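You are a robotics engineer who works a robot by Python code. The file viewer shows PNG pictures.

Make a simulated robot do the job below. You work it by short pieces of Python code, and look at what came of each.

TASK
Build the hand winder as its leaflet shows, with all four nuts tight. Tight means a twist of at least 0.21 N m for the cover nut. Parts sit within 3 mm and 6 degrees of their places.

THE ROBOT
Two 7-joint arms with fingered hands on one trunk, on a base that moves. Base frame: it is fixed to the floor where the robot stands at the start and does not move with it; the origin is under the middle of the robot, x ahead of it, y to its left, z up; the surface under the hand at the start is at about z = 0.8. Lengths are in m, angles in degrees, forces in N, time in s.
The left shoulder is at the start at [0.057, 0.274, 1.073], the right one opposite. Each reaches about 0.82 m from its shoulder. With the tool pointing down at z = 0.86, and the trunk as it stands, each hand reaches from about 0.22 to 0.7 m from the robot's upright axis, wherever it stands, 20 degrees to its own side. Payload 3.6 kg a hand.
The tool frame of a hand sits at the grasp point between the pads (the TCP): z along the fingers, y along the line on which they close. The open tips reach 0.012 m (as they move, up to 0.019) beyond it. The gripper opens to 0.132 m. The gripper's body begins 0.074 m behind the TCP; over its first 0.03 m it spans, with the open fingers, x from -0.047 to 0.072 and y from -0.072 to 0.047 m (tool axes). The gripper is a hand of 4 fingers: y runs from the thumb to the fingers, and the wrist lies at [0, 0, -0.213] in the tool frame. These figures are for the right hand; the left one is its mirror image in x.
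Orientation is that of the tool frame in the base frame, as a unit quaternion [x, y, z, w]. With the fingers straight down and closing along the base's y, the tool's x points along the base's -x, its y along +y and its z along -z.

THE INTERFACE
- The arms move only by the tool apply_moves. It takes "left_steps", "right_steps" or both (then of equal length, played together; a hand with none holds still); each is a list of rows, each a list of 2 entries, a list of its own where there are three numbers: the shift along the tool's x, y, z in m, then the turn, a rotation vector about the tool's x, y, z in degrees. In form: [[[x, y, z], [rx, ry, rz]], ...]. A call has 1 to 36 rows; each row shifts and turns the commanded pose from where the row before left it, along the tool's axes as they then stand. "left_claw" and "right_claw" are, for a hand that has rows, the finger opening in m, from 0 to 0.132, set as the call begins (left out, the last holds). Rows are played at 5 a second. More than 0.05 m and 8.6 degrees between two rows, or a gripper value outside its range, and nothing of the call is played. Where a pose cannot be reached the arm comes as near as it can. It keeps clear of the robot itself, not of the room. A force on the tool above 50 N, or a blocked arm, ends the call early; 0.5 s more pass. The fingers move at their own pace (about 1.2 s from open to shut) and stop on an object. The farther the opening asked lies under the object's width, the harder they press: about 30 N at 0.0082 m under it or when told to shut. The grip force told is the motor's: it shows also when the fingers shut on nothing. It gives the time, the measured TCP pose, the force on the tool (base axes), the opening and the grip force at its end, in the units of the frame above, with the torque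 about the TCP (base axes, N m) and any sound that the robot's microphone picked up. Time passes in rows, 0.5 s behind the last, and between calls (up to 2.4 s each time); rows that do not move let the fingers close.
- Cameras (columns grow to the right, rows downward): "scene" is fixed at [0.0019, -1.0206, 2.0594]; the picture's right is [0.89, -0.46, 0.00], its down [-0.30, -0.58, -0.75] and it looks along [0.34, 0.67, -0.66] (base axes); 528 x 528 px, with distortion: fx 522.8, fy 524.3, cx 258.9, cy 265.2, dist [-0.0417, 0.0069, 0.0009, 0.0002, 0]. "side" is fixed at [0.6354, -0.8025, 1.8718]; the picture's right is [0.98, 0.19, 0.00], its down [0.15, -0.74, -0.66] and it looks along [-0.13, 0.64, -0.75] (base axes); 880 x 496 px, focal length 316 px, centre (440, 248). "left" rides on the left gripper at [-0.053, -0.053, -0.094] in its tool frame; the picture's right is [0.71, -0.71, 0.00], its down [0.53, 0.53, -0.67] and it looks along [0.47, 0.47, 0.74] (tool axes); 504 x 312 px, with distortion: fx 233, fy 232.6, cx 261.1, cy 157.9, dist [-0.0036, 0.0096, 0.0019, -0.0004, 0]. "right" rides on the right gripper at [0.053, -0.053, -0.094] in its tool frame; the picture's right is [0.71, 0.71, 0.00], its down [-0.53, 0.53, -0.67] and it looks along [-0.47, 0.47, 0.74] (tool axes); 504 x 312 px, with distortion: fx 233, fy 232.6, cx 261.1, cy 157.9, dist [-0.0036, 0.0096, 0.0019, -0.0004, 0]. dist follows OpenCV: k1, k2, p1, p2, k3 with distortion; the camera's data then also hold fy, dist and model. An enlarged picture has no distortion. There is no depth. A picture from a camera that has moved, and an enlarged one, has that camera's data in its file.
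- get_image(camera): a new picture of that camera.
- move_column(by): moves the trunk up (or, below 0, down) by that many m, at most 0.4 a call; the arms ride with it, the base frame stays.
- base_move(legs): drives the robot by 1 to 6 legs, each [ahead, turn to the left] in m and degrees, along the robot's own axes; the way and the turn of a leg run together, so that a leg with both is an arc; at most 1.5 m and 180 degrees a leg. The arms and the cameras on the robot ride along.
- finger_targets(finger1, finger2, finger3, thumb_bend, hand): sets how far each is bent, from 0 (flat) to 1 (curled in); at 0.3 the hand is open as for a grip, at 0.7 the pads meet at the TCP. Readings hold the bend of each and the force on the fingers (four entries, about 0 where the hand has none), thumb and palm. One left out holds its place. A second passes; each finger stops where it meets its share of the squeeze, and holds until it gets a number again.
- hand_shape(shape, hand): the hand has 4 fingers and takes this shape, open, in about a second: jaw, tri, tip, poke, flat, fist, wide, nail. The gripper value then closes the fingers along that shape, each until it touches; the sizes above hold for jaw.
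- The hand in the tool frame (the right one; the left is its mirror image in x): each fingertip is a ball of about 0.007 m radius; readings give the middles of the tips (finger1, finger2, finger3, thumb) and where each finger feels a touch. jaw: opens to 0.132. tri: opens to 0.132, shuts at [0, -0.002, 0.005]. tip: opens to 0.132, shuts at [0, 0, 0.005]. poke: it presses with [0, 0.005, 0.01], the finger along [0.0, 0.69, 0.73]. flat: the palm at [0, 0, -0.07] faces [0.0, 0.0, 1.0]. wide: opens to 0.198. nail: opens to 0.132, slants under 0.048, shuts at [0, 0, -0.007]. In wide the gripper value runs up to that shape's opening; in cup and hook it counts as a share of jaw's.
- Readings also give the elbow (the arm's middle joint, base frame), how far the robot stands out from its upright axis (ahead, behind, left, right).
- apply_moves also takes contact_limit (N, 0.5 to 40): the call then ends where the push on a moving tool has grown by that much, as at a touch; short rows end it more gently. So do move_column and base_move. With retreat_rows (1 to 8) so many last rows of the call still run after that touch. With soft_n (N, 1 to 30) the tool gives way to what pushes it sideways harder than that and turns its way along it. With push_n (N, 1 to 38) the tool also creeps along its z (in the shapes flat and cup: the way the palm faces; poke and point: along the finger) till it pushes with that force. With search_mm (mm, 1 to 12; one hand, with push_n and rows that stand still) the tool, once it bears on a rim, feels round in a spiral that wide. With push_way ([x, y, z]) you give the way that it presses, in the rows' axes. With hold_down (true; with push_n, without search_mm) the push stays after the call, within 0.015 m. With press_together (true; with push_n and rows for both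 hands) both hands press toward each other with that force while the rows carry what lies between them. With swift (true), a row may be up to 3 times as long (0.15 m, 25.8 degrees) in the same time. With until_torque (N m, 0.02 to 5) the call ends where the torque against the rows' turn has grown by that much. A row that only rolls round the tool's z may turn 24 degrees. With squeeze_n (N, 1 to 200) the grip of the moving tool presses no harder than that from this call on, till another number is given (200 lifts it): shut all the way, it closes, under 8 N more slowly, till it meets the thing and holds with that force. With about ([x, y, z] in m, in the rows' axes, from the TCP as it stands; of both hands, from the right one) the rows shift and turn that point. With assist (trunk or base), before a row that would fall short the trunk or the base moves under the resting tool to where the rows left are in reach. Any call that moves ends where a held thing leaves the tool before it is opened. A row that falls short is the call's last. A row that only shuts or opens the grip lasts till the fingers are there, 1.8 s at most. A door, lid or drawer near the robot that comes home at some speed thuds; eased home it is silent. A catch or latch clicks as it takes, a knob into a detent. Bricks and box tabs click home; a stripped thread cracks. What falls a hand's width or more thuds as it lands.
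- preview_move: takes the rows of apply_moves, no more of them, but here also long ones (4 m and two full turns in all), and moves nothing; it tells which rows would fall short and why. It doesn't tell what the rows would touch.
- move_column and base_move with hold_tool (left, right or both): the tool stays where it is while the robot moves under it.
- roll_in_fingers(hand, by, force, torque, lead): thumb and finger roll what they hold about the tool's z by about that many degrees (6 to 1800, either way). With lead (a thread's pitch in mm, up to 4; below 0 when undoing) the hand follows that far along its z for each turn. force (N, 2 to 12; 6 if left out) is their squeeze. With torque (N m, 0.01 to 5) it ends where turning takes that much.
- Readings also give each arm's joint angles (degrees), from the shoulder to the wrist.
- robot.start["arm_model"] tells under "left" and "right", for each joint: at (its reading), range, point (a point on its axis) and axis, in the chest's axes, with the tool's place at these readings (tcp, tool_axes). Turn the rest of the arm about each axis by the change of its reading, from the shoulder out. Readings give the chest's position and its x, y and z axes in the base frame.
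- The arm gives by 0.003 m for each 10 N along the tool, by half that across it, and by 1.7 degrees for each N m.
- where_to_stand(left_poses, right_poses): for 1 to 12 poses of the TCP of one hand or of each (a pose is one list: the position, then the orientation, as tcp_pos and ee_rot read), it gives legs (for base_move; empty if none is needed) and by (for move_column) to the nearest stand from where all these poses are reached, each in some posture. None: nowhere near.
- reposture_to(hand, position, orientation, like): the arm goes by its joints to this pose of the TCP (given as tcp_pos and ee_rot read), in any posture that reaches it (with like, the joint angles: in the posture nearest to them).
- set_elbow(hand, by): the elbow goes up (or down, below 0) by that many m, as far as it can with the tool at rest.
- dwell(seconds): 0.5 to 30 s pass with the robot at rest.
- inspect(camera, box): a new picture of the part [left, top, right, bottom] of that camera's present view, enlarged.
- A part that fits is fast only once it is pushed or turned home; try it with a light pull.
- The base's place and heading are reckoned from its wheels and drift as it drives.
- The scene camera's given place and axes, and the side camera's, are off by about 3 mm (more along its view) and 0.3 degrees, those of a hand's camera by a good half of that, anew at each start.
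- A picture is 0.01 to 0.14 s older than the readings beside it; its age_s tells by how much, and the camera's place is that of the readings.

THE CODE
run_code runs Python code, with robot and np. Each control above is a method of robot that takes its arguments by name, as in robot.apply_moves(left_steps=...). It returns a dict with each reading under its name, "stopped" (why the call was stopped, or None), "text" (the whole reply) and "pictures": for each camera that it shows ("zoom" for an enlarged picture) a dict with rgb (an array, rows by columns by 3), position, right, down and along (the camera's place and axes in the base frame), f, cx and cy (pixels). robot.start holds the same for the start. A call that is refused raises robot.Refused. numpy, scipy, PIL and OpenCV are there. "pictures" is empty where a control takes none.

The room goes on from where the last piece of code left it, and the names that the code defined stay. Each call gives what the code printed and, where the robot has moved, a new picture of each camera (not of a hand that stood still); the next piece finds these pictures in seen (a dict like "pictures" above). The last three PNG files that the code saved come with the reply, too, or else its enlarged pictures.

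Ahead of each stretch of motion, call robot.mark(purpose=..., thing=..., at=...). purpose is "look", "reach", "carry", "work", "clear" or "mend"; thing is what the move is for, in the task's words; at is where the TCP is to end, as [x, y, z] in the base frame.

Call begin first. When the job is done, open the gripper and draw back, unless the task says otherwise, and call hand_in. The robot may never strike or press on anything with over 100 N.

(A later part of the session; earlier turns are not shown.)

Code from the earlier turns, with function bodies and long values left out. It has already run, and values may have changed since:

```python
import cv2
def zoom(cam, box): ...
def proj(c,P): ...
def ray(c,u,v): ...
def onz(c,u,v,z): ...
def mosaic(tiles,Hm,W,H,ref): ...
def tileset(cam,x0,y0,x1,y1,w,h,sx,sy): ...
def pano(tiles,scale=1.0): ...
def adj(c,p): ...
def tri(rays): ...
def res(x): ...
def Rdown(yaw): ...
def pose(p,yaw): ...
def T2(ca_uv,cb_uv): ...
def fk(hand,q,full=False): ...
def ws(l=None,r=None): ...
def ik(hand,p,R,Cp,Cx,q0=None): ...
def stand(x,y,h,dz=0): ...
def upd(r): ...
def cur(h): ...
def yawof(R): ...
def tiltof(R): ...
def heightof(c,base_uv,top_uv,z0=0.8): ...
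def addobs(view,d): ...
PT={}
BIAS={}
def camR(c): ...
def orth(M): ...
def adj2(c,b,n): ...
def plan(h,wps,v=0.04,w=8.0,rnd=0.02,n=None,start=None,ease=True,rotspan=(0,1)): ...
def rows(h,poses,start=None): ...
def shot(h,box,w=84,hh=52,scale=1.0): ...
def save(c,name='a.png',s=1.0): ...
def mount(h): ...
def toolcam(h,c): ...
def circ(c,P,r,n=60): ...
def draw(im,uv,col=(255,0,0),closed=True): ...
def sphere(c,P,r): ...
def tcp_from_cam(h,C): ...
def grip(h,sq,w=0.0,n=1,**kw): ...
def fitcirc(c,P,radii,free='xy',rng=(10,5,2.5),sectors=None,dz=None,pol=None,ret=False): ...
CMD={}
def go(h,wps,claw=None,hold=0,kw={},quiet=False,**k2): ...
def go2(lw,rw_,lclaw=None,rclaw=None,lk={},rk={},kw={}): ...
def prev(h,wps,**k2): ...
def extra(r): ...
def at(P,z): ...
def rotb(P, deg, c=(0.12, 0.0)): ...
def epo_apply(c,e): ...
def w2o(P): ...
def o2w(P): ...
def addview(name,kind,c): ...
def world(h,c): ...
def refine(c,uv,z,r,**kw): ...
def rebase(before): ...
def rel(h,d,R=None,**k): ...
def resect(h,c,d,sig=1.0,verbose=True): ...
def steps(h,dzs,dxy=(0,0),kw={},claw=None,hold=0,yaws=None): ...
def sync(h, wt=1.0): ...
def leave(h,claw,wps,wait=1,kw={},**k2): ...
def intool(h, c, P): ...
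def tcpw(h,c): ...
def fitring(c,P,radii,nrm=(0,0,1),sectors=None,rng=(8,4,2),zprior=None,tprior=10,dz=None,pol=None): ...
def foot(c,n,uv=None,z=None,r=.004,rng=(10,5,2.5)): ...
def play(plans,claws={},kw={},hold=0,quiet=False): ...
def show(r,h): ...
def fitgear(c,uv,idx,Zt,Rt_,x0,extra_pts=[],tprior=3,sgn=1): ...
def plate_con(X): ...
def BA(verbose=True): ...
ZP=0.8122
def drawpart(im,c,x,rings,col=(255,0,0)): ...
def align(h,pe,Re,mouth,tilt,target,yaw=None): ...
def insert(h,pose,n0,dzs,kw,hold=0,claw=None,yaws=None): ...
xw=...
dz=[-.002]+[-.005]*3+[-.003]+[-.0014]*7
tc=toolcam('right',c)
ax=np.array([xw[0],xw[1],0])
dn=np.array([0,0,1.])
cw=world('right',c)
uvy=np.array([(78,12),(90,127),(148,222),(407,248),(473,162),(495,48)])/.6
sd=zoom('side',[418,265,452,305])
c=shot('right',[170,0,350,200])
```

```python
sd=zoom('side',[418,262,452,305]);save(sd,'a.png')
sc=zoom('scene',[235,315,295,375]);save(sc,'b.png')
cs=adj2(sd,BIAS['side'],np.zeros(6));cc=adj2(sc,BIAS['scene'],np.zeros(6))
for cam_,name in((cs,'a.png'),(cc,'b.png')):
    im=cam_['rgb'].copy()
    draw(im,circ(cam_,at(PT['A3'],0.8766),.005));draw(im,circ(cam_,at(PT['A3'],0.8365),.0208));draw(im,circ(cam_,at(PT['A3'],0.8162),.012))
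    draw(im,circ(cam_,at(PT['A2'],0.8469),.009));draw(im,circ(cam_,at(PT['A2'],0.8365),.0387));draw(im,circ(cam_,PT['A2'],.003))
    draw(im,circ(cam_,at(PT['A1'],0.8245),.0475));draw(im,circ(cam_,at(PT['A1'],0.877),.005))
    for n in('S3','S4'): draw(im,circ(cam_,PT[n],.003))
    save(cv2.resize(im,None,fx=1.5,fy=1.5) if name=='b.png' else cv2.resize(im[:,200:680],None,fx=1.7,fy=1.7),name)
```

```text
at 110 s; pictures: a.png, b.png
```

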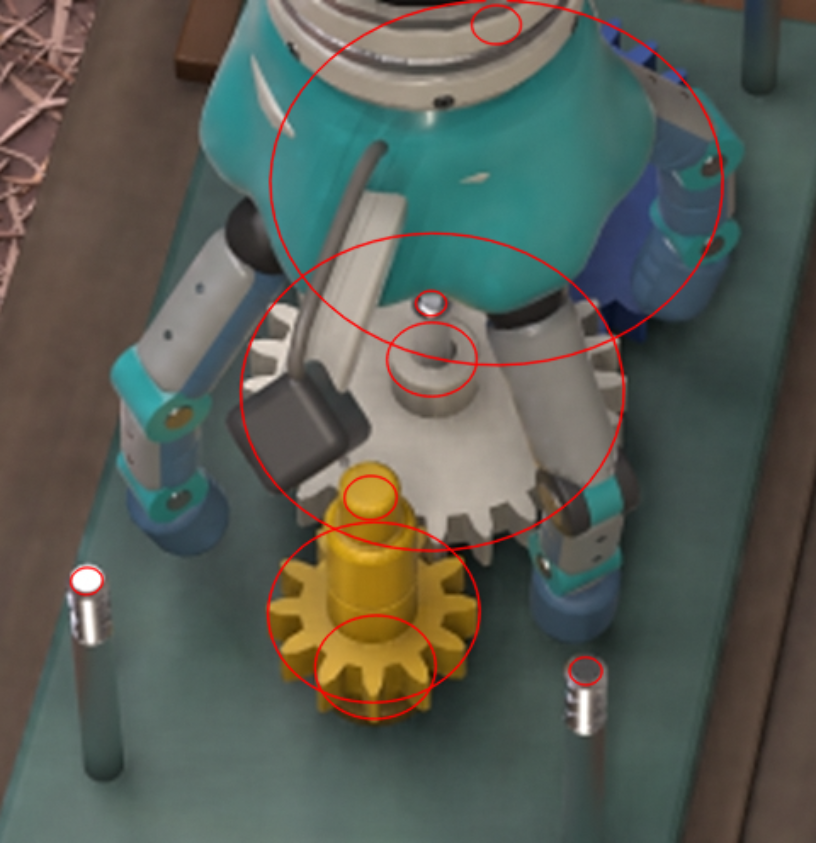

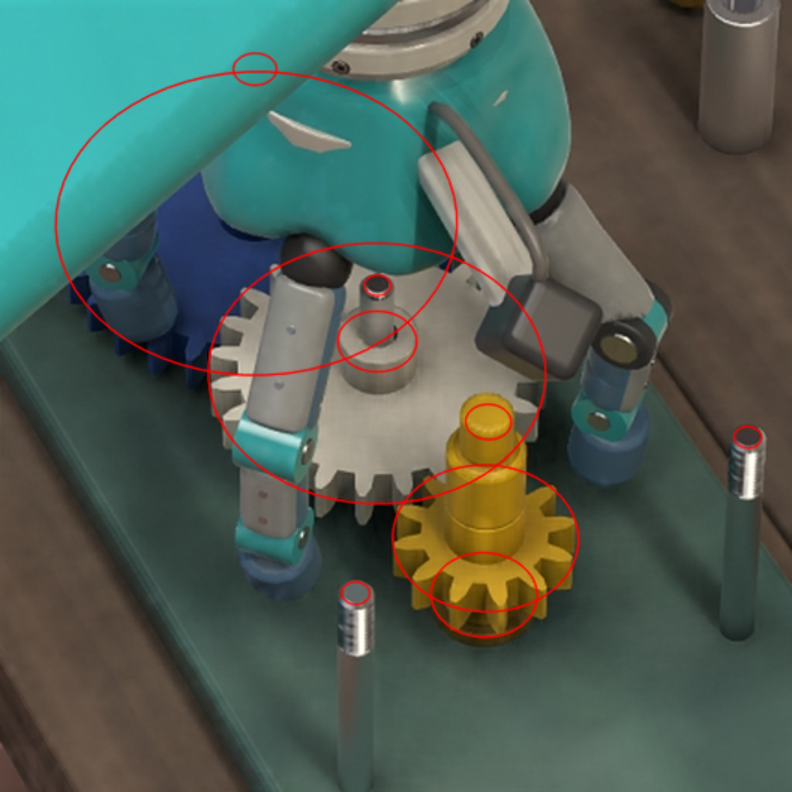

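```python
K=w2o(PT['collar'])
robot.mark(purpose='reach',thing='red collar (left hand) and a spacer (right hand)',at=at(K,0.805))
r=upd(robot.hand_shape(shape='nail',hand='left'))
sync('left',0.6);sync('right',0.6)
p=CMD['right'][0];S=w2o(PT['sp2'])
rw=[at(p,0.92),at(S,0.92),(at(S,0.837),45)]
B=plan('right',rw,start=CMD['right'],rnd=.03);n=len(B)
A=plan('left',[(at(K,0.822),-45)],start=CMD['left'],n=n)
t=robot.preview_move(left_steps=rows('left',A,CMD['left']),right_steps=rows('right',B,CMD['right']))['text'];print(t.split('\n')[0],n)
# the right fingers narrow only once they are clear of the gear
if t.startswith('every'):
    r=play({'left':A[:4],'right':B[:4]},{'left':0.028},quiet=True)
    r=play({'left':A[4:],'right':B[4:]},{'right':0.036})
    left17=shot('left',[190,70,330,190]);save(left17,s=.6)
    right7=shot('right',[190,60,330,200]);save(right7,'b.png',s=.6)
```

```text
every row is in reach 13
   meas-cmd mm [0.7 0.1 0. ]
   meas-cmd mm [ 0.5 -0.9 -0.8]
left t 115.1  p [0.456  0.1211 0.8219] yaw -45.2 tilt [-0.02  0.26] F [0.1, 0.6, 0.5] M [-0.01, 0.05, 0.04] w 0.0284 gf 0.1
   tips [[-96.0, -0.2, -10.1], [0.0, 20.1, -7.4], [95.8, -0.1, -9.0], [0.1, -20.8, -6.1]] ff [0.0, 0.1, 0.0, 0.0, 0.1, 0.0] q [77.2, 50.7, -70.0, 132.1, -95.8, 90.2, -33.5]
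   meas-cmd mm [ 0.5 -0.8 -0.1]
right t 115.1  p [ 0.5944 -0.374   0.8361] yaw 44.9 tilt [-0.15  0.06] F [0.4, 0.3, -0.2] M [0.0, 0.01, -0.01] w 0.0344 gf 0.0
   tips [[25.2, -0.4, 5.5], [0.7, 24.5, 5.7], [-24.9, -0.3, 4.6], [0.1, -25.3, 6.1]] ff [0.0, 0.0, 0.0, 0.0, 0.0, 0.1] q [113.0, 64.1, -125.5, 93.3, -62.3, 57.7, 74.3]
   meas-cmd mm [ 0.6  0.4 -0.9]
at 115 s; pictures: scene, right, left, side, a.png, b.png
```

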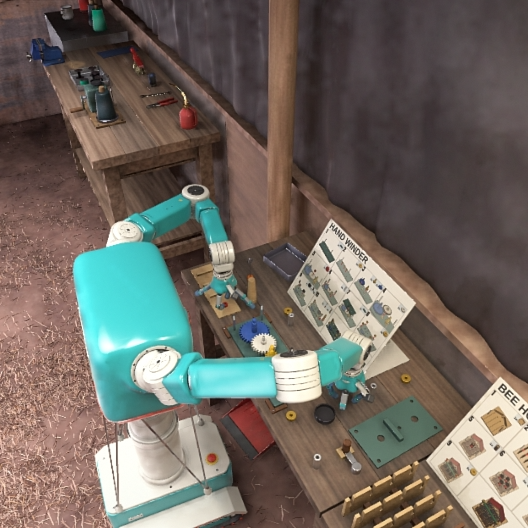

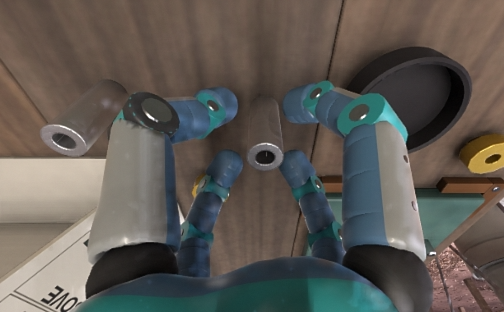

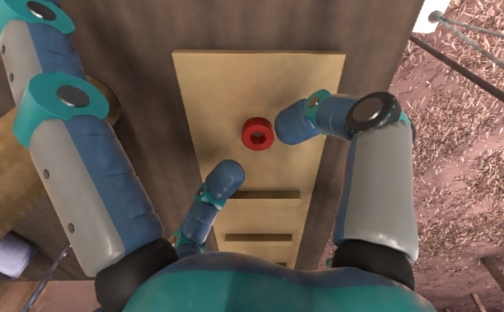

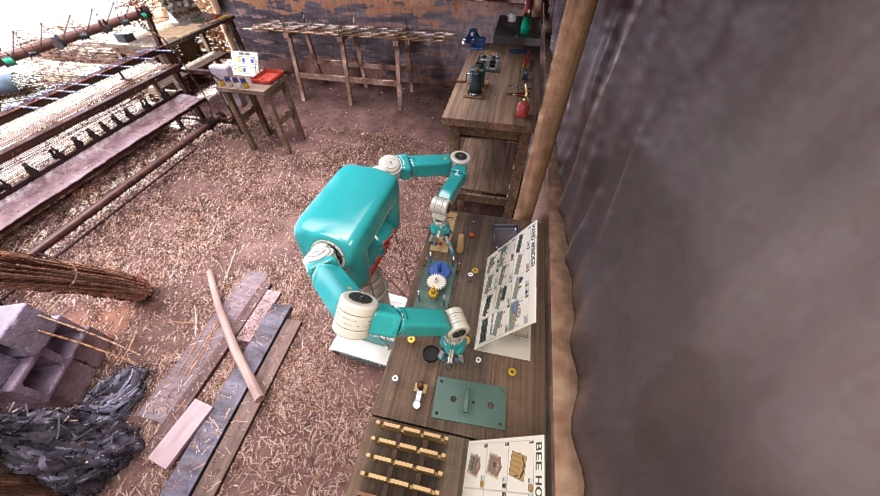

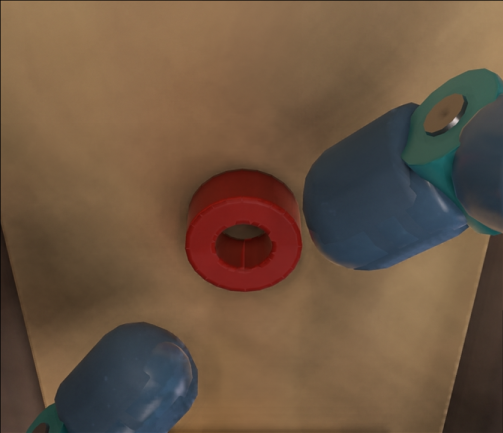

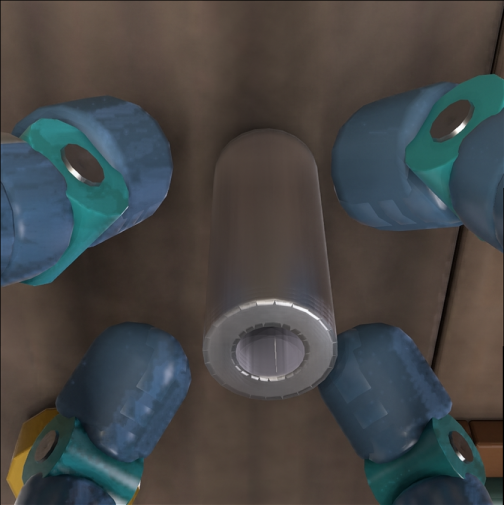

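```python
pw,Rw=tcpw('left',left17);tc=toolcam('left',left17)
Q=onz(tc,244/.6,245/.6,pw[2]-0.8126);Qk,rk=fitcirc(tc,Q,[.009,.0042],'xyr',rng=(6,3,2),sectors=[[(170,10)],None])
print(pw,Rw.apply(Qk))
pr,Rr_=tcpw('right',right7);tr_=toolcam('right',right7)
Q=onz(tr_,271/.6,352/.6,pr[2]-0.8435);Qs,rs=fitcirc(tr_,Q,[.009,.0047],'xyr',rng=(6,3,2),sectors=[[(170,10)],None])
Qf,rf=fitcirc(tr_,at(Qs,pr[2]-0.8005),[rs[0]],'xy',rng=(8,4,2),sectors=[[(20,160)]])
print(pr,Rr_.apply(Qs))
sd=zoom('side',[418,255,458,305]);cs=adj2(sd,BIAS['side'],np.zeros(6));im=sd['rgb'].copy()
for P,r_ in[(at(PT['A3'],0.877),.005),(at(PT['A3'],0.8365),.0208),(at(PT['A2'],0.8469),.009),(at(PT['A2'],0.8365),.0387),(PT['A2'],.003),(at(PT['A1'],0.8245),.0475),(at(PT['A1'],0.877),.005),(PT['S1'],.003),(PT['S2'],.003)]: draw(im,circ(cs,P,r_))
save(cv2.resize(im[:,220:660],None,fx=1.8,fy=1.8))
```

```text
fit [0.     0.0008 0.0094] [0.009  0.0044] inl 0.88 113
[0.4554 0.1213 0.822 ] [ 0.0005  0.0006 -0.0094]
fit [-0.0004  0.0031 -0.007 ] [0.0093 0.0048] inl 0.87 110
fit [0.001  0.0017 0.036 ] [0.0093] inl 0.83 18
[ 0.5939 -0.3736  0.8365] [-0.0019  0.0025  0.007 ]
at 115 s; pictures: a.png
```

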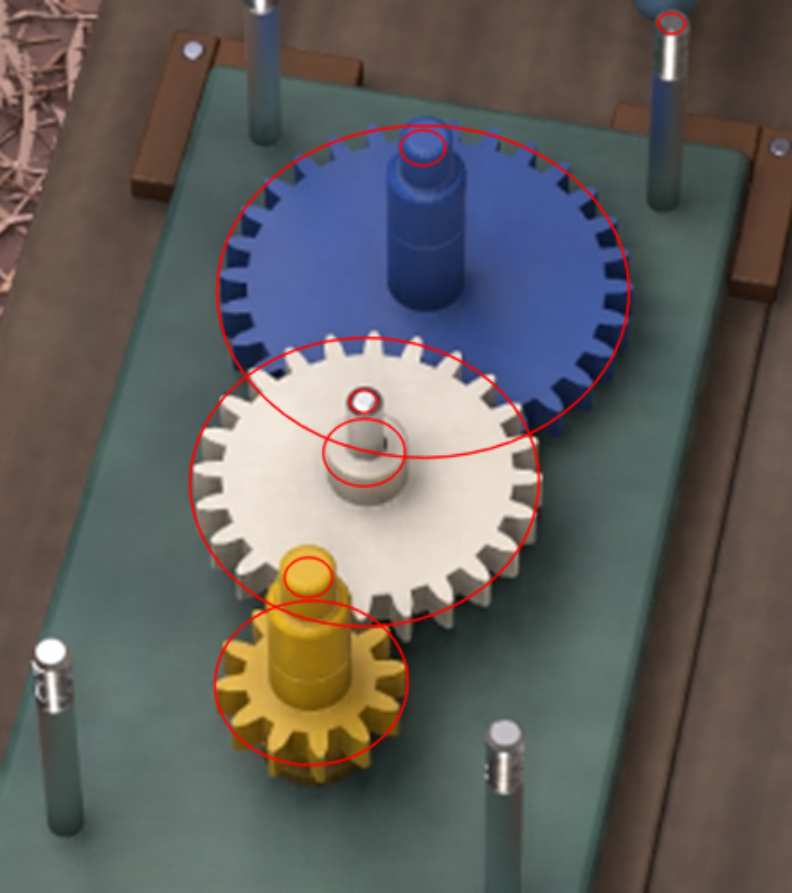

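```python
d=Rw.apply(Qk);d[2]=0.8075-pw[2]
dr=Rr_.apply([0.001,0.0015,0])
A=plan('left',[(CMD['left'][0]+d,None)],start=CMD['left'],n=3);B=plan('right',[(CMD['right'][0]+dr,None)],start=CMD['right'],n=3)
r=play({'left':A,'right':B},quiet=True)
r=steps('left',[0]*2,kw=dict(push_n=3))
r=steps('left',[0]*4,claw=0.0,kw=dict(push_n=3,squeeze_n=6))
r=grip('right',8,n=2)
c=shot('left',[190,90,330,200]);save(c,s=.6)
right8=shot('right',[190,60,330,200]);save(right8,'b.png',s=.6)
```

```text
meas-cmd mm [ 0.6 -0.8 -1.3]
   meas-cmd mm [ 1.1 -1.2 -0.5]
left t 116.7  p [0.4559 0.1221 0.8053] yaw -45.2 tilt [-0.02  0.26] F [0.4, -0.2, 1.6] M [0.01, 0.01, 0.02] w 0.0286 gf 0.0
   tips [[-96.0, -0.2, -10.1], [0.0, 20.1, -7.4], [95.8, -0.1, -9.0], [0.8, -21.3, -7.0]] ff [0.0, 0.3, 0.0, 0.0, 1.5, 0.1] q [75.4, 50.4, -71.5, 131.7, -98.5, 89.3, -34.0]
   meas-cmd mm [-0.1 -0.4 -2.2]
  >> left_mean force: [-0.18, -0.08, 0.71]
  >> left_touch: [-, [-0.0007, 0.0193, -0.0004], -, [-0.0001, -0.0197, 0.0]]
  >> right_mean force: [-0.09, 0.03, 0.08]
left t 118.4  p [0.4557 0.1232 0.8042] yaw -45.2 tilt [-0.02  0.26] F [-0.6, 0.6, 1.8] M [-0.02, -0.05, -0.02] w 0.0152 gf 5.6
   tips [[-86.1, -0.2, -0.6], [-0.3, 12.4, -8.2], [86.4, 0.2, -1.3], [0.3, -14.6, -7.4]] ff [0.9, 5.1, 0.4, 0.0, 4.4, 0.0] q [75.3, 50.3, -71.7, 131.6, -98.8, 89.3, -34.0]
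   meas-cmd mm [-0.2  1.1 -1.1]
  >> left_mean force: [-0.22, -0.13, 1.6]
  >> left_touch: [[-0.0865, 0.0008, 0.0035], [0.0001, 0.0085, -0.0058], [0.0863, -0.0004, 0.0054], [0.0004, -0.0097, -0.0066]]
  >> right_mean force: [0.01, 0.13, 0.15]
right t 120.2  p [ 0.5929 -0.3752  0.8365] yaw 44.8 tilt [0.11 0.04] F [0.2, 0.3, -0.4] M [0.01, -0.02, -0.02] w 0.0116 gf 7.8
   tips [[13.6, 0.3, 6.1], [0.1, 15.2, 4.9], [-10.4, 0.3, 5.4], [0.2, -11.0, 4.9]] ff [7.6, 8.4, 6.4, 0.0, 7.4, 0.0] q [113.1, 64.3, -125.6, 93.8, -62.5, 57.5, 74.6]
  >> left_mean force: [0.12, -0.25, 3.94]
  >> left_touch: [[-0.0836, 0.0001, 0.006], [0.0, 0.008, -0.0066], [0.0836, 0.0005, 0.0054], [0.0005, -0.0099, -0.0066]]
  >> right_mean force: [-0.02, -0.01, 0.17]
  >> right_touch: [[0.0097, 0.0004, 0.0051], [0.0011, 0.0108, 0.0046], [-0.0068, 0.0013, 0.0049], [0.0018, -0.0056, 0.0046]]
at 120 s; pictures: scene, right, left, side, a.png, b.png
```

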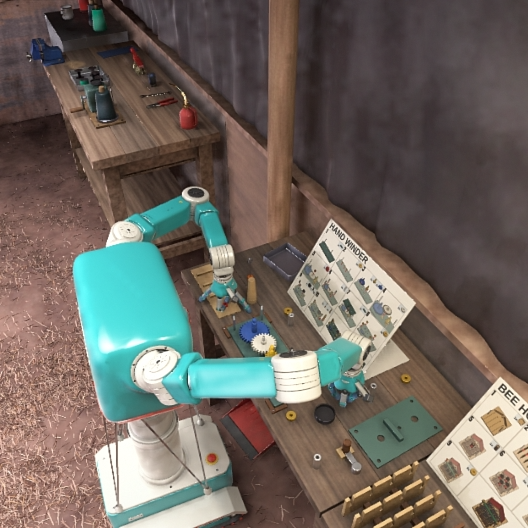

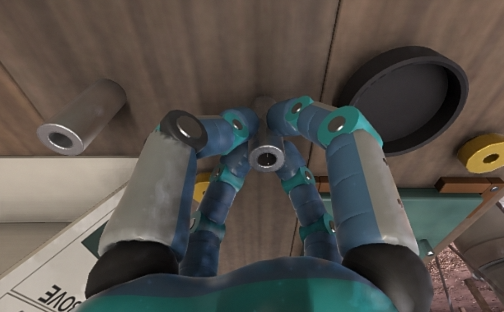

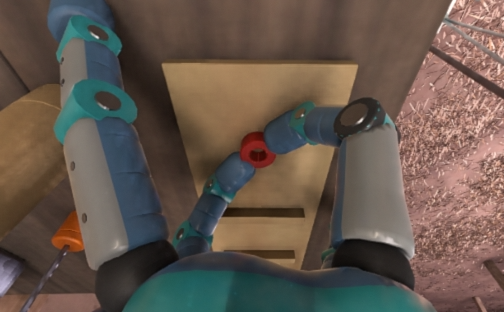

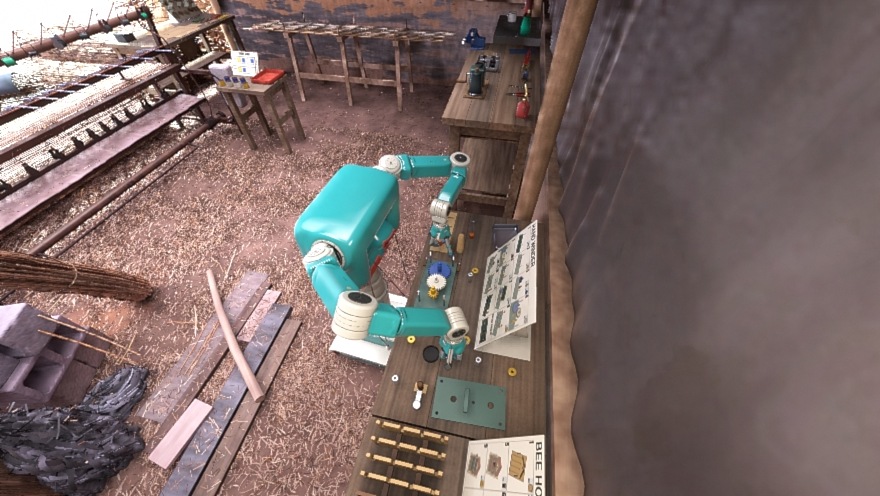

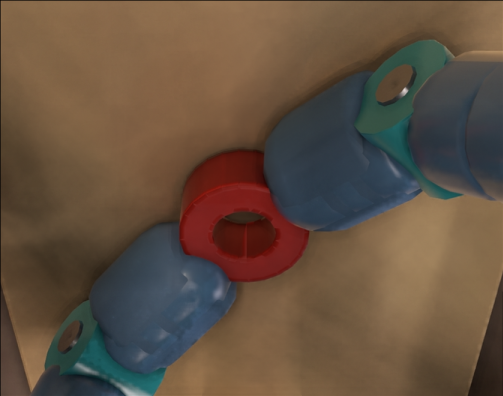

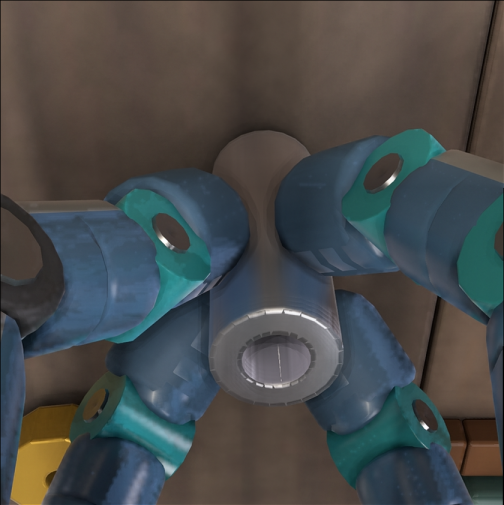

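```python
p=CMD['left'][0];A2=w2o(PT['A2']);tg=A2-Rdown(-37).apply([0,-0.001,0])
robot.mark(purpose='carry',thing='red collar to the middle axle',at=at(A2,0.85))
pl=[(p+[0,0,.008*i],CMD['left'][1]) for i in(1,2)]
pl+=plan('left',[at(p,0.907),at(tg,0.907),(at(tg,0.879),-37)],start=pl[-1],rnd=.025)
t=robot.preview_move(left_steps=rows('left',pl,CMD['left']))['text'];print(t.split('\n')[0])
if t.startswith('every'):
    r=play({'left':pl})
    left18=shot('left',[130,0,400,240]);save(left18,s=.6)
```

```text
every row is in reach
left t 123.3  p [ 0.4823 -0.1059  0.8784] yaw -37.1 tilt [-0.22  0.44] F [0.5, 0.3, 0.9] M [0.01, -0.01, -0.02] w 0.0134 gf 5.9
   tips [[-76.0, 0.1, 2.8], [0.3, 11.8, -6.8], [78.1, 0.1, 2.9], [-0.5, -13.1, -7.5]] ff [0.1, 4.9, 0.1, 0.1, 4.8, 0.0] q [97.4, 12.6, -70.3, 88.1, -88.6, 92.8, -27.1]
   meas-cmd mm [-1.1 -2.6 -0.6]
  >> left_touch: [-, [0.0004, 0.0079, -0.007], -, [-0.0011, -0.0086, -0.0072]]
  >> right_touch: [[0.0097, 0.0014, 0.005], [0.0012, 0.0114, 0.0055], [-0.006, 0.0006, 0.0049], [0.0013, -0.0071, 0.0056]]
at 123 s; pictures: scene, left, side, a.png
```

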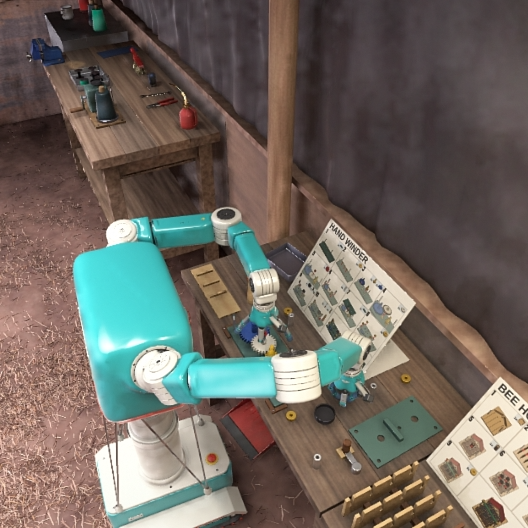

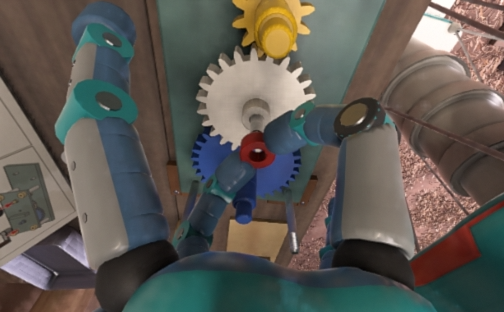

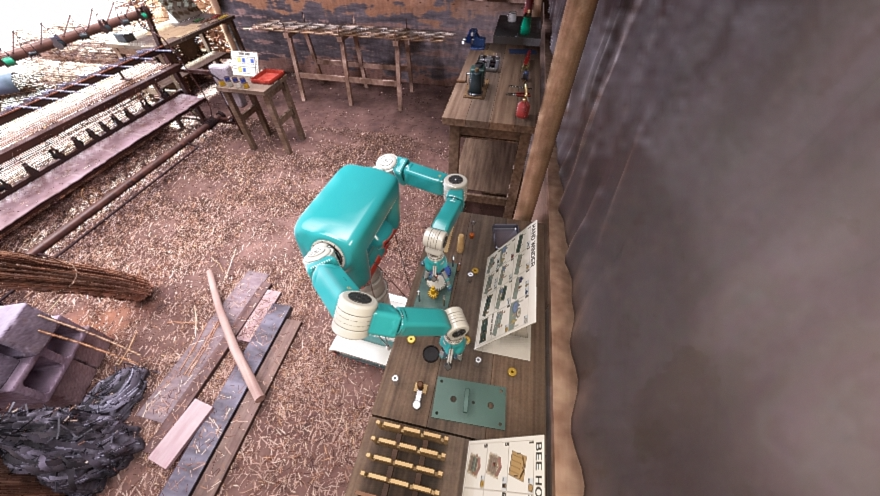

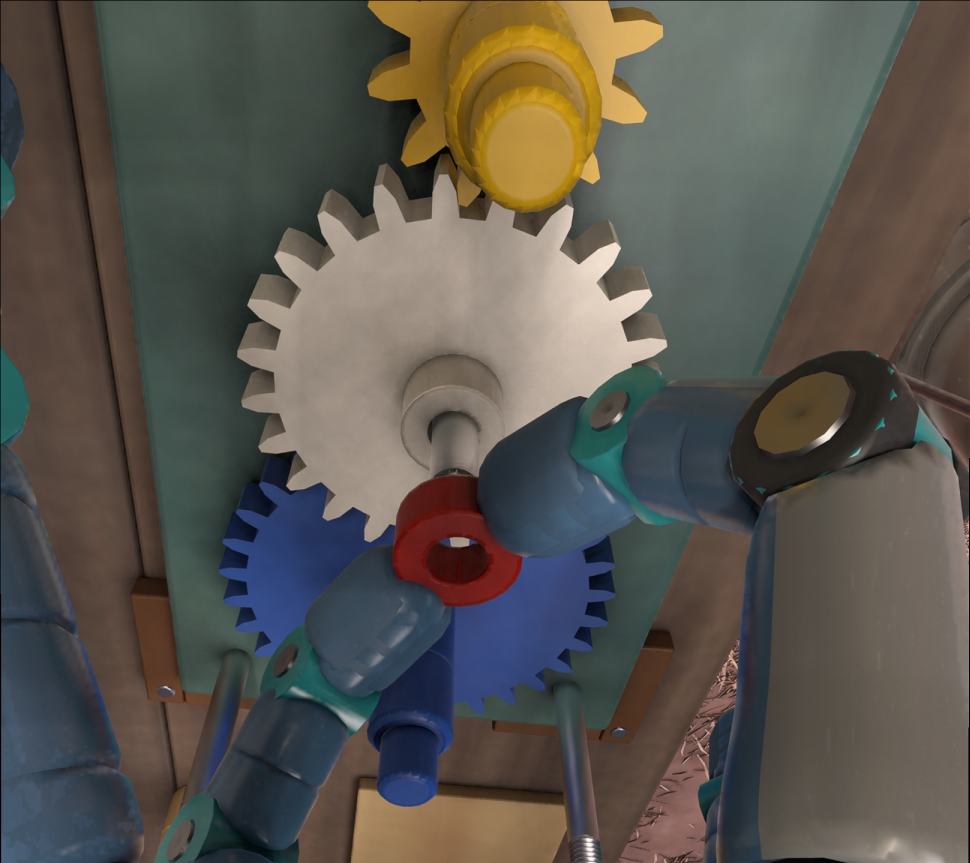

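```python
c=world('left',left18);left18['sig']=1.5;d={}
for n,uv,r_ in [('j2',(165,691),.0025),('j1',(618,732),.0025)]:
    d[n]=refine(c,np.array(uv)/.6,PT[n][2],r_);print(n,proj(c,PT[n]))
C=resect('left',left18,d,1.5)
for n in('S1','S2'):
    kk,uv=foot(C,n);d[kk]=uv
uvw=np.array([(368,540),(327,518),(289,487),(259,451),(242,405),(238,355),(248,304),(277,256),(319,216),(376,187),(437,174),(571,206),(620,246),(652,295),(666,344)])/.6
xw2=fitgear(C,uvw,[0,1,2,3,4,5,6,7,8,9,10,12,13,14,15],24,.0388,[.4827,-.1038,.838],tprior=1,sgn=-1)
fitcirc(C,at(PT['A2'],0.849),[.009],'xyr',sectors=[[(60,200)]],rng=(12,6,3))
kk,uv=foot(C,'A2',z=0.849,r=.0046);
d[tuple(at(PT['A2'],xw2[2]))]=proj(C,xw2[:3])
C=resect('left',left18,d,1.5)
tc=toolcam('left',left18)
Q=onz(tc,458/.6,560/.6,-0.0075)
x,cv_=fitring(tc,Q,[.009,.0044],sectors=[[(90,200),(270,350)],None],rng=(6,4,2),zprior=.001)
pe,Re=tcp_from_cam('left',C);mouth=x[:3]+.008*np.array([x[3],x[4],1]);print('tcp',pe,tcpw('left',left18)[0],'hole',pe+Re.apply(mouth),PT['A2'])
im=left18['rgb'].copy()
for u in cv_: draw(im,u)
draw(im,circ(C,at(PT['A2'],0.849),.009),(0,255,0));draw(im,circ(C,at(PT['A2'],0.849),.004),(0,255,0));draw(im,circ(C,PT['A2']-[0,0,.0016],.004),(0,255,0))
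save(cv2.resize(im[560:1040,600:920],None,fx=1.6,fy=1.6))
```

```text
ref [ 275. 1152.] [ 275.1 1152.7] [0.0028] 0.97
j2 [ 280.3589 1154.5843]
  ref [1030. 1220.] [1031.9 1221.8] [0.0025] 0.96
j1 [1038.4235 1221.8371]
resect [-0.7 -0.2  0.2] [0.01 0.01 0.09] res [-0.1  0.4  0.5 -0.4]
  foot S1 [0.  0.2 0. ] 0.93
  foot S2 [-0.1  0.3  0. ] 1.00
gear [ 483.2 -103.3  838. ] tilt [0.28 0.93] phase 69.9 rms 2.3
fit [ 0.4832 -0.1036  0.849 ] [0.0091] inl 0.82 28
  foot A2 [0.4 0.6 0. ] 0.87
resect [-1.2 -0.8  0.3] [ 0.05 -0.02 -0.01] res [ 0.2  1.1 -0.  -0.1 -0.5 -0.1 -0.6 -0.1  1.  -0.5]
ring [-1.1 -0.4 -7. ] tilt [-1.2 -0.7] inl 0.90
tcp [ 0.4816 -0.1059  0.8784] [ 0.4825 -0.1054  0.8782] hole [ 0.4823 -0.107   0.8773] [ 0.4827 -0.1038  0.8663]
at 123 s; pictures: a.png
```

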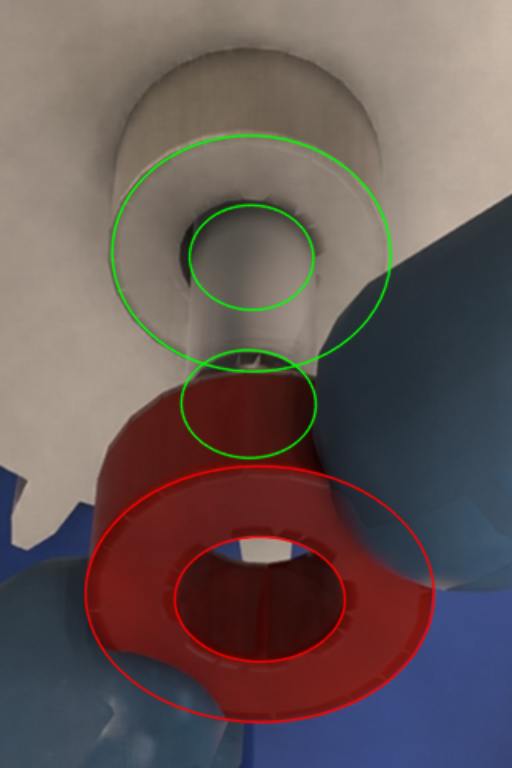

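```python
r=steps('left',[-.002,-.003,-.003]+[-.0014]*6+[-.003]*3+[-.0015]*2,dxy=(0.0002,0.0029),kw=dict(contact_limit=4))
c=shot('left',[200,90,320,200]);save(c,s=.8)
```

```text
left t 126.6  p [ 0.4817 -0.1029  0.8507] yaw -37.1 tilt [-0.07  0.51] F [1.0, -1.2, 1.1] M [-0.01, 0.0, -0.01] w 0.0141 gf 5.4
   tips [[-74.4, -0.3, 3.8], [0.1, 11.9, -8.3], [78.1, 0.1, 2.9], [0.1, -14.8, -7.1]] ff [0.0, 5.0, 0.0, 0.0, 7.4, 0.0] q [94.8, 12.6, -72.7, 89.1, -91.0, 90.6, -27.0]
   meas-cmd mm [-1.9 -2.5  0.1]
  >> left_touch: [-, [-0.0006, 0.0067, -0.0075], -, [-0.0003, -0.0085, -0.0059]]
  >> right_touch: [[0.0096, 0.0011, 0.0053], [0.0011, 0.0109, 0.0051], [-0.0071, 0.0011, 0.0044], [0.0003, -0.0071, 0.0053]]
at 127 s; pictures: scene, left, side, a.png
```

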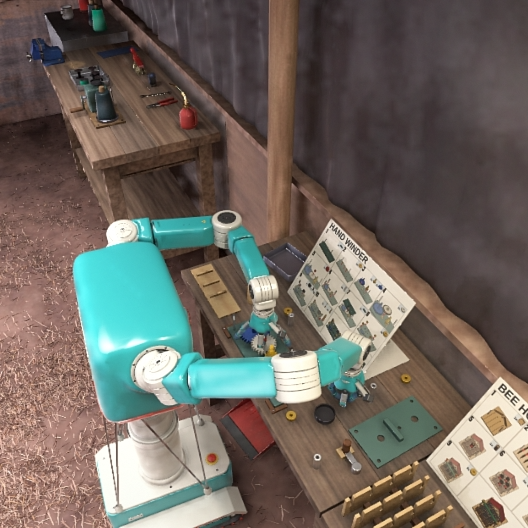

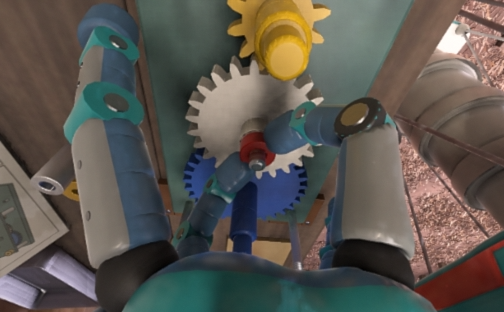

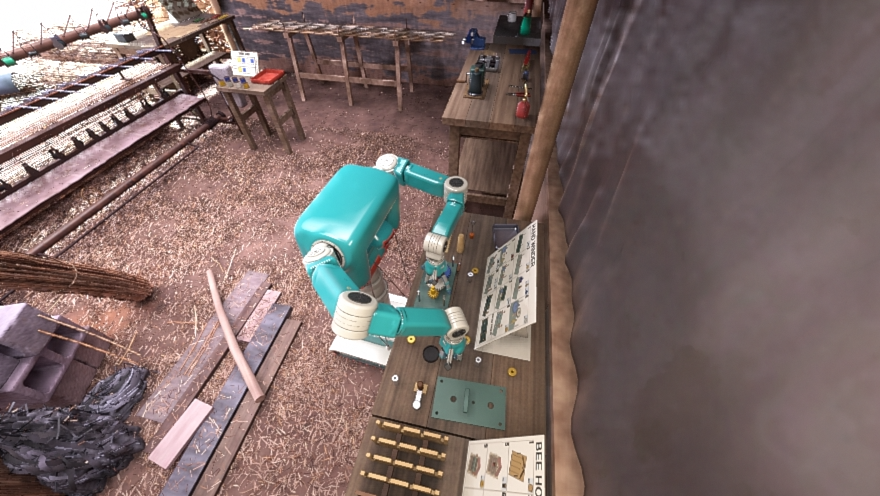

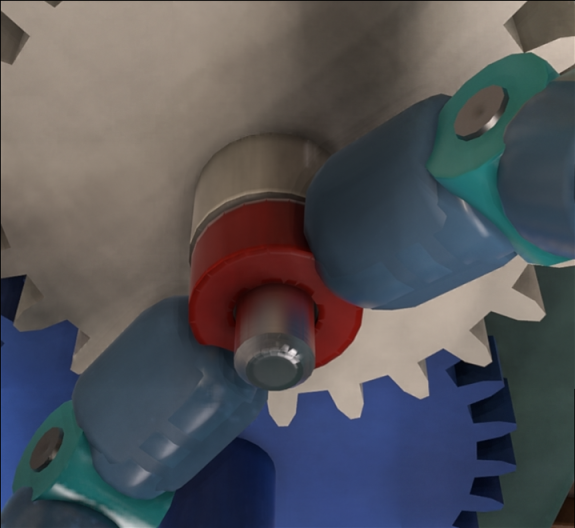

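```python
robot.mark(purpose='work',thing='red collar, pressed home',at=(CMD['left'][0]-[0,0,.001]).tolist())
r=steps('left',[0]*3,kw=dict(push_n=5))
c=shot('left',[215,100,300,180]);save(c,s=.8)
```

```text
left t 127.7  p [ 0.4819 -0.1027  0.8491] yaw -37.1 tilt [-0.04  0.25] F [0.3, -1.1, 5.6] M [-0.04, -0.01, -0.02] w 0.0146 gf 6.3
   tips [[-74.4, -0.3, 3.8], [0.1, 11.9, -8.3], [78.1, 0.1, 2.9], [-0.2, -14.7, -8.3]] ff [0.0, 7.0, 0.0, 0.0, 9.7, 0.0] q [94.7, 12.6, -72.8, 89.1, -91.1, 90.4, -26.9]
   meas-cmd mm [-1.7 -2.3 -1.5]
  >> left_mean force: [0.24, -1.67, 3.91]
  >> left_touch: [-, [0.0003, 0.0084, -0.0052], -, [-0.0012, -0.0092, -0.0048]]
  >> right_mean force: [0.07, 0.0, -0.31]
  >> right_touch: [[0.0104, 0.0005, 0.0054], [0.0007, 0.0105, 0.0053], [-0.0074, 0.0008, 0.0043], [0.0011, -0.007, 0.0047]]
at 128 s; pictures: scene, side, a.png
```

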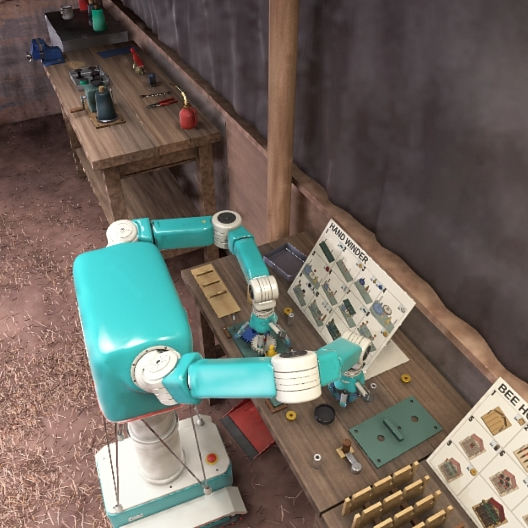

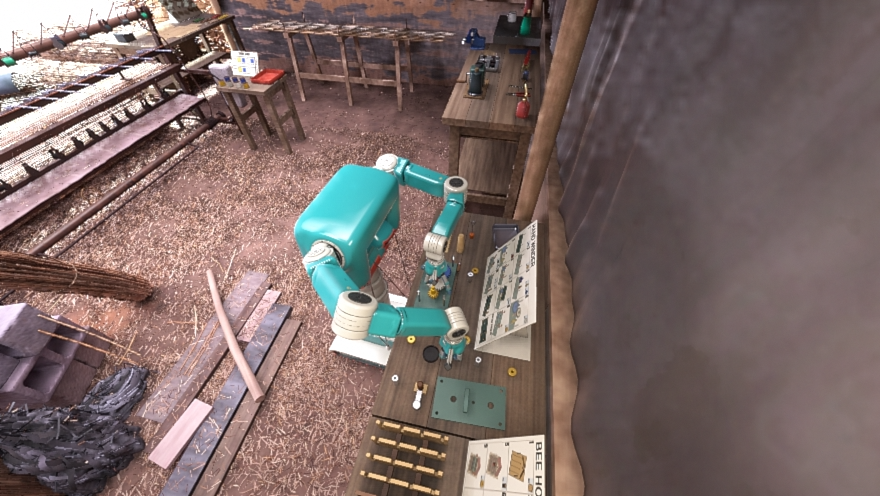

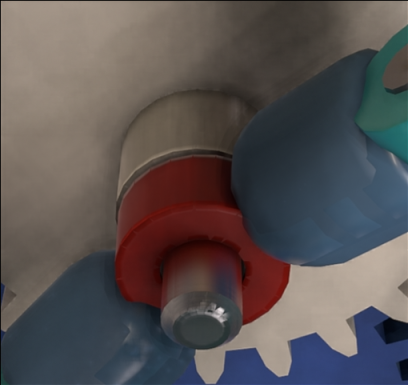

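```python
r=steps('left',[0]*5,claw=0.0,kw=dict(push_n=15,squeeze_n=14))
c=shot('left',[215,100,300,180]);save(c,s=.8)
```

```text
left t 129.2  p [ 0.482  -0.1031  0.8482] yaw -37.2 tilt [ 0.11 -0.04] F [-0.5, -1.2, 14.9] M [-0.01, 0.04, -0.02] w 0.0162 gf 13.8
   tips [[-74.4, -0.3, 3.8], [-0.4, 13.2, -8.4], [75.8, -0.4, 4.6], [-0.5, -13.0, -9.4]] ff [0.0, 19.1, 0.0, 0.1, 23.2, 0.1] q [94.6, 12.6, -72.9, 89.3, -91.4, 90.1, -26.9]
   meas-cmd mm [ 0.1 -0.4 -0.9]
  >> left_mean force: [-0.61, -1.78, 12.84]
  >> left_touch: [-, [-0.0001, 0.0075, -0.0035], -, [-0.0013, -0.0094, -0.004]]
  >> right_mean force: [-0.04, -0.1, 0.09]
  >> right_touch: [[0.0102, 0.0015, 0.0052], [-0.0001, 0.0099, 0.0049], [-0.0072, -0.0001, 0.005], [0.0013, -0.0068, 0.005]]
at 129 s; pictures: scene, side, a.png
```

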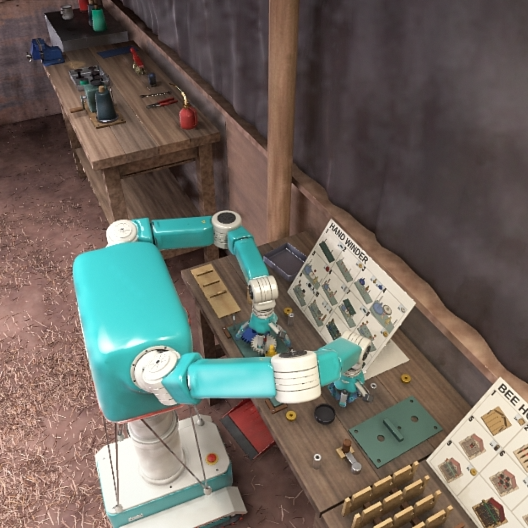

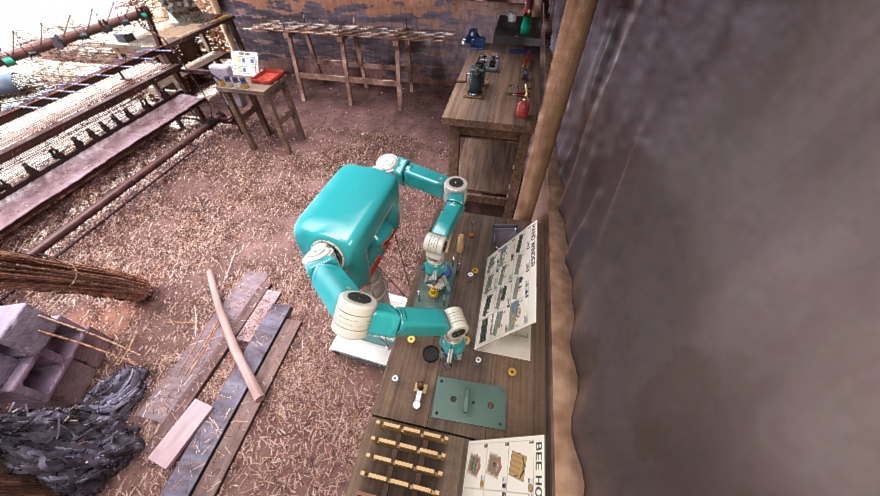

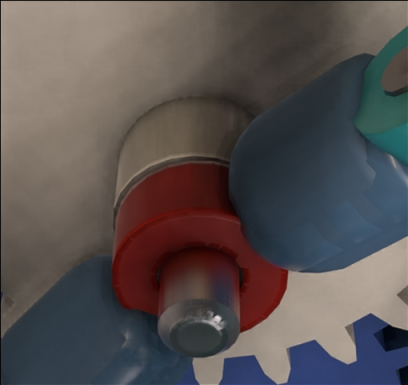

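```python
sync('right',0.6)
p=CMD['left'][0];S=w2o(PT['sp1']);q=CMD['right'][0];T=w2o(PT['S3'])-Rdown(77).apply([0.0015,0.002,0])
lw=[at(p,0.908),(at(S,0.905),-45)]
rw=[at(q,0.935),at(T,0.935),(at(T,0.925),77)]
B=plan('right',rw,start=CMD['right'],rnd=.04,v=0.035);n=len(B)
A=[CMD['left']]+plan('left',lw,start=CMD['left'],rnd=.02,n=n-3,rotspan=(0.3,1));A+=[A[-1]]*2
t=robot.preview_move(left_steps=rows('left',A,CMD['left']),right_steps=rows('right',B,CMD['right']))['text'];print(t.split('\n')[0],n)
if t.startswith('every'):
    robot.mark(purpose='carry',thing='spacer to the near right stud',at=at(T,0.85))
    r=play({'left':A,'right':B},{'left':0.03})
    right9=shot('right',[130,0,400,200]);save(right9,s=.6)
```

```text
every row is in reach 12
left t 132.9  p [ 0.6134 -0.0458  0.8985] yaw -45.3 tilt [-0.32  0.13] F [-0.7, -0.3, -0.4] M [0.0, -0.02, -0.02] w 0.029 gf 0.1
   tips [[-94.4, -0.2, -6.3], [0.0, 20.7, -7.0], [92.3, 0.1, -6.1], [0.3, -21.1, -6.7]] ff [0.0, 0.0, 0.1, 0.0, 0.0, 0.0] q [96.7, 20.9, -69.5, 71.5, -87.9, 94.5, -59.9]
   meas-cmd mm [ 2.   0.8 -6.5]
right t 132.9  p [ 0.4357 -0.1858  0.9244] yaw 77.1 tilt [-0.09 -0.07] F [-0.2, -0.1, -0.7] M [-0.06, -0.01, 0.01] w 0.0111 gf 5.9
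   tips [[13.6, 0.0, 4.7], [-0.2, 13.5, 4.2], [-12.7, 0.1, 5.0], [0.5, -12.0, 6.2]] ff [5.3, 5.7, 4.4, 0.0, 5.0, 0.0] q [133.5, 58.7, -114.3, 130.4, -62.1, 58.2, 87.0]
   meas-cmd mm [-0.4  1.4 -0.6]
  >> right_touch: [[0.0084, 0.0009, 0.005], [-0.0009, 0.0093, 0.0056], [-0.0084, -0.0011, 0.0052], [0.0, -0.0079, 0.0062]]
at 133 s; pictures: scene, right, left, side, a.png
```

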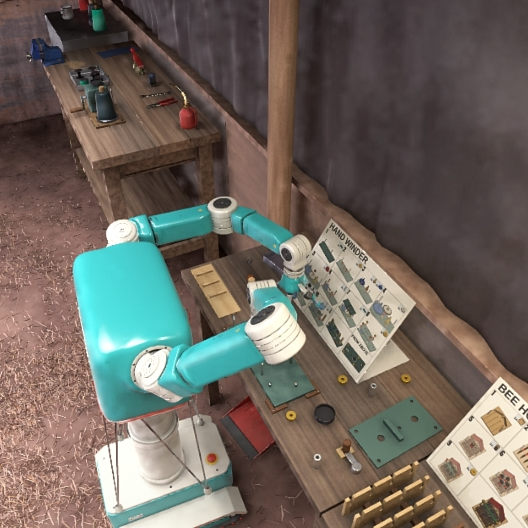

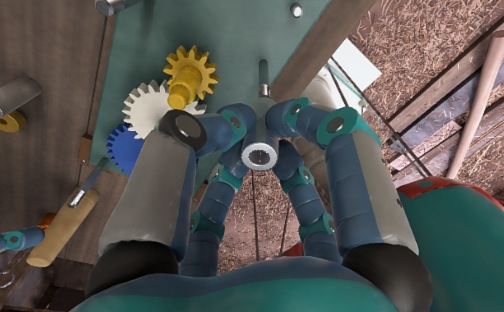

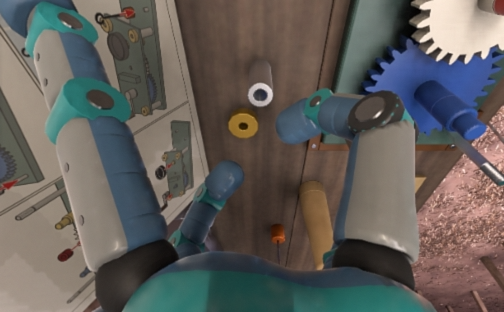

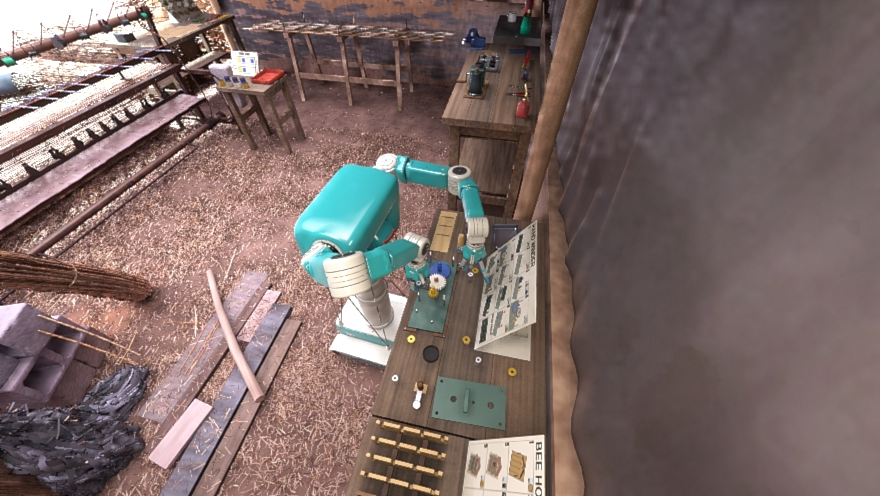

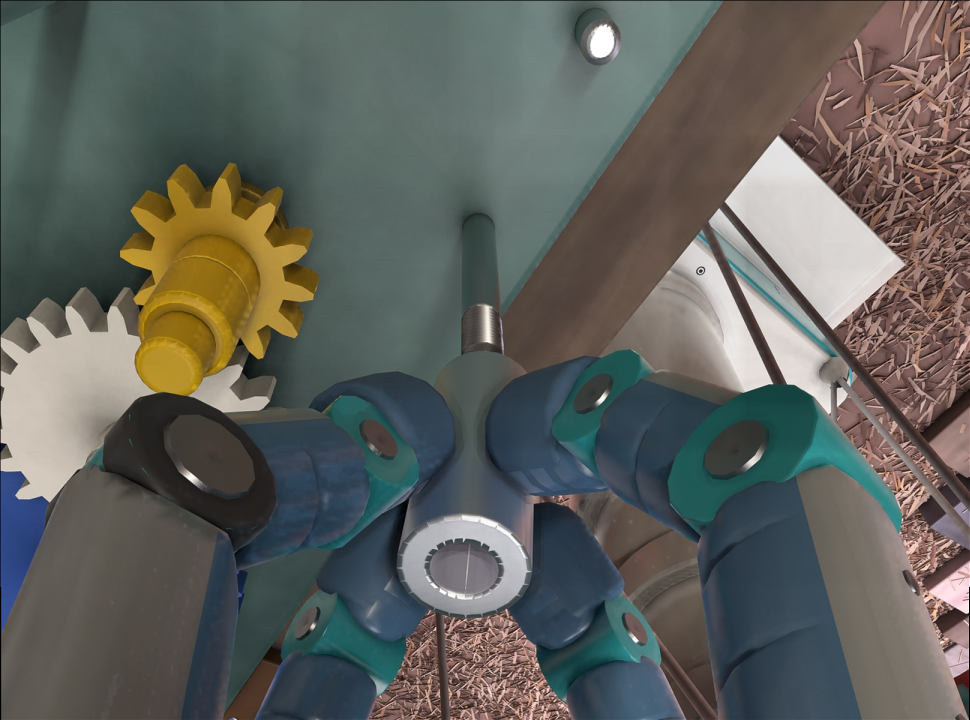

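```python
def fitspacer(h,c,uvtop,uvbot,z0=-0.009):
    tc=toolcam(h,c);T=onz(tc,*uvtop,z0)
    Bq=onz(tc,*uvbot,z0+.045);v=Bq[:2]-tc['position'][:2];Bq[:2]+=v/np.linalg.norm(v)*.009
    n=(Bq-T)[:2]/.045
    x,cv_=fitring(tc,T,[.009,.0047,.009],nrm=n,dz=[0,0,.045],sectors=[[(150,30)],None,[(50,130)]],rng=(6,4,2),zprior=.002)
    return x,cv_
x,cv_=fitspacer('right',right9,np.array((466,568))/.6,np.array((482,351))/.6)
print('axis at tips',(x[:2]+x[3:]*(0.005-x[2]))*1e3)
c=world('right',right9);right9['sig']=1.5;d={}
d['P1']=refine(c,np.array((601,40))/.6,PT['P1'][2],.0025);print(proj(c,PT['P1']))
uvy=np.array([(121,256),(133,208),(171,179),(220,177),(263,202),(302,249),(313,298),(298,336),(260,357)])/.6
xy_=fitgear(c,uvy,range(9),12,.0208,[.4826,-.1584,.838],tprior=1,sgn=-1)
d[tuple(at(PT['A3'],xy_[2]))]=proj(c,xy_[:3])
C=resect('right',right9,d,1.5)
kk,uv=foot(C,'S3');d[kk]=uv
kk,uv=foot(C,'S3',z=0.8622,r=.0041)
C=resect('right',right9,d,1.5)
pe,Re=tcp_from_cam('right',C);mouth=x[:3]+.045*np.array([x[3],x[4],1]);print('tcp',pe,tcpw('right',right9)[0],'hole',pe+Re.apply(mouth),PT['S3'])
im=right9['rgb'].copy()
for u in cv_: draw(im,u)
for z_ in(ZP,0.8622,0.877): draw(im,circ(C,at(PT['S3'],z_),.004),(0,255,0))
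save(cv2.resize(im[320:1060,620:960],None,fx=1.2,fy=1.2))
```

```text
ring [ -0.2  -1.  -10. ] tilt [1.9 3.8] inl 0.50
axis at tips [0.2492 0.0236]
  ref [1002.   67.] [1001.7   69.2] [0.0027] 0.72
[1009.695    55.0371]
gear [ 482.5 -154.6  838.6] tilt [ 2.34 -0.06] phase 19.5 rms 3.6
resect [-0.2 -1.2 -2. ] [-0.14  0.03 -0.06] res [-0.4  0.7  0.8 -1.6]
  foot S3 [0.2 0.2 0. ] 1.00
  foot S3 [0.1 0.5 0. ] 0.77
resect [-0.3 -1.2 -2. ] [-0.15  0.04 -0.05] res [-0.8  0.8  0.4 -1.5  0.8 -0.3]
tcp [ 0.4355 -0.186   0.9242] [ 0.4357 -0.185   0.9254] hole [ 0.4332 -0.1868  0.8892] [ 0.4337 -0.1879  0.8785]
at 133 s; pictures: a.png
```

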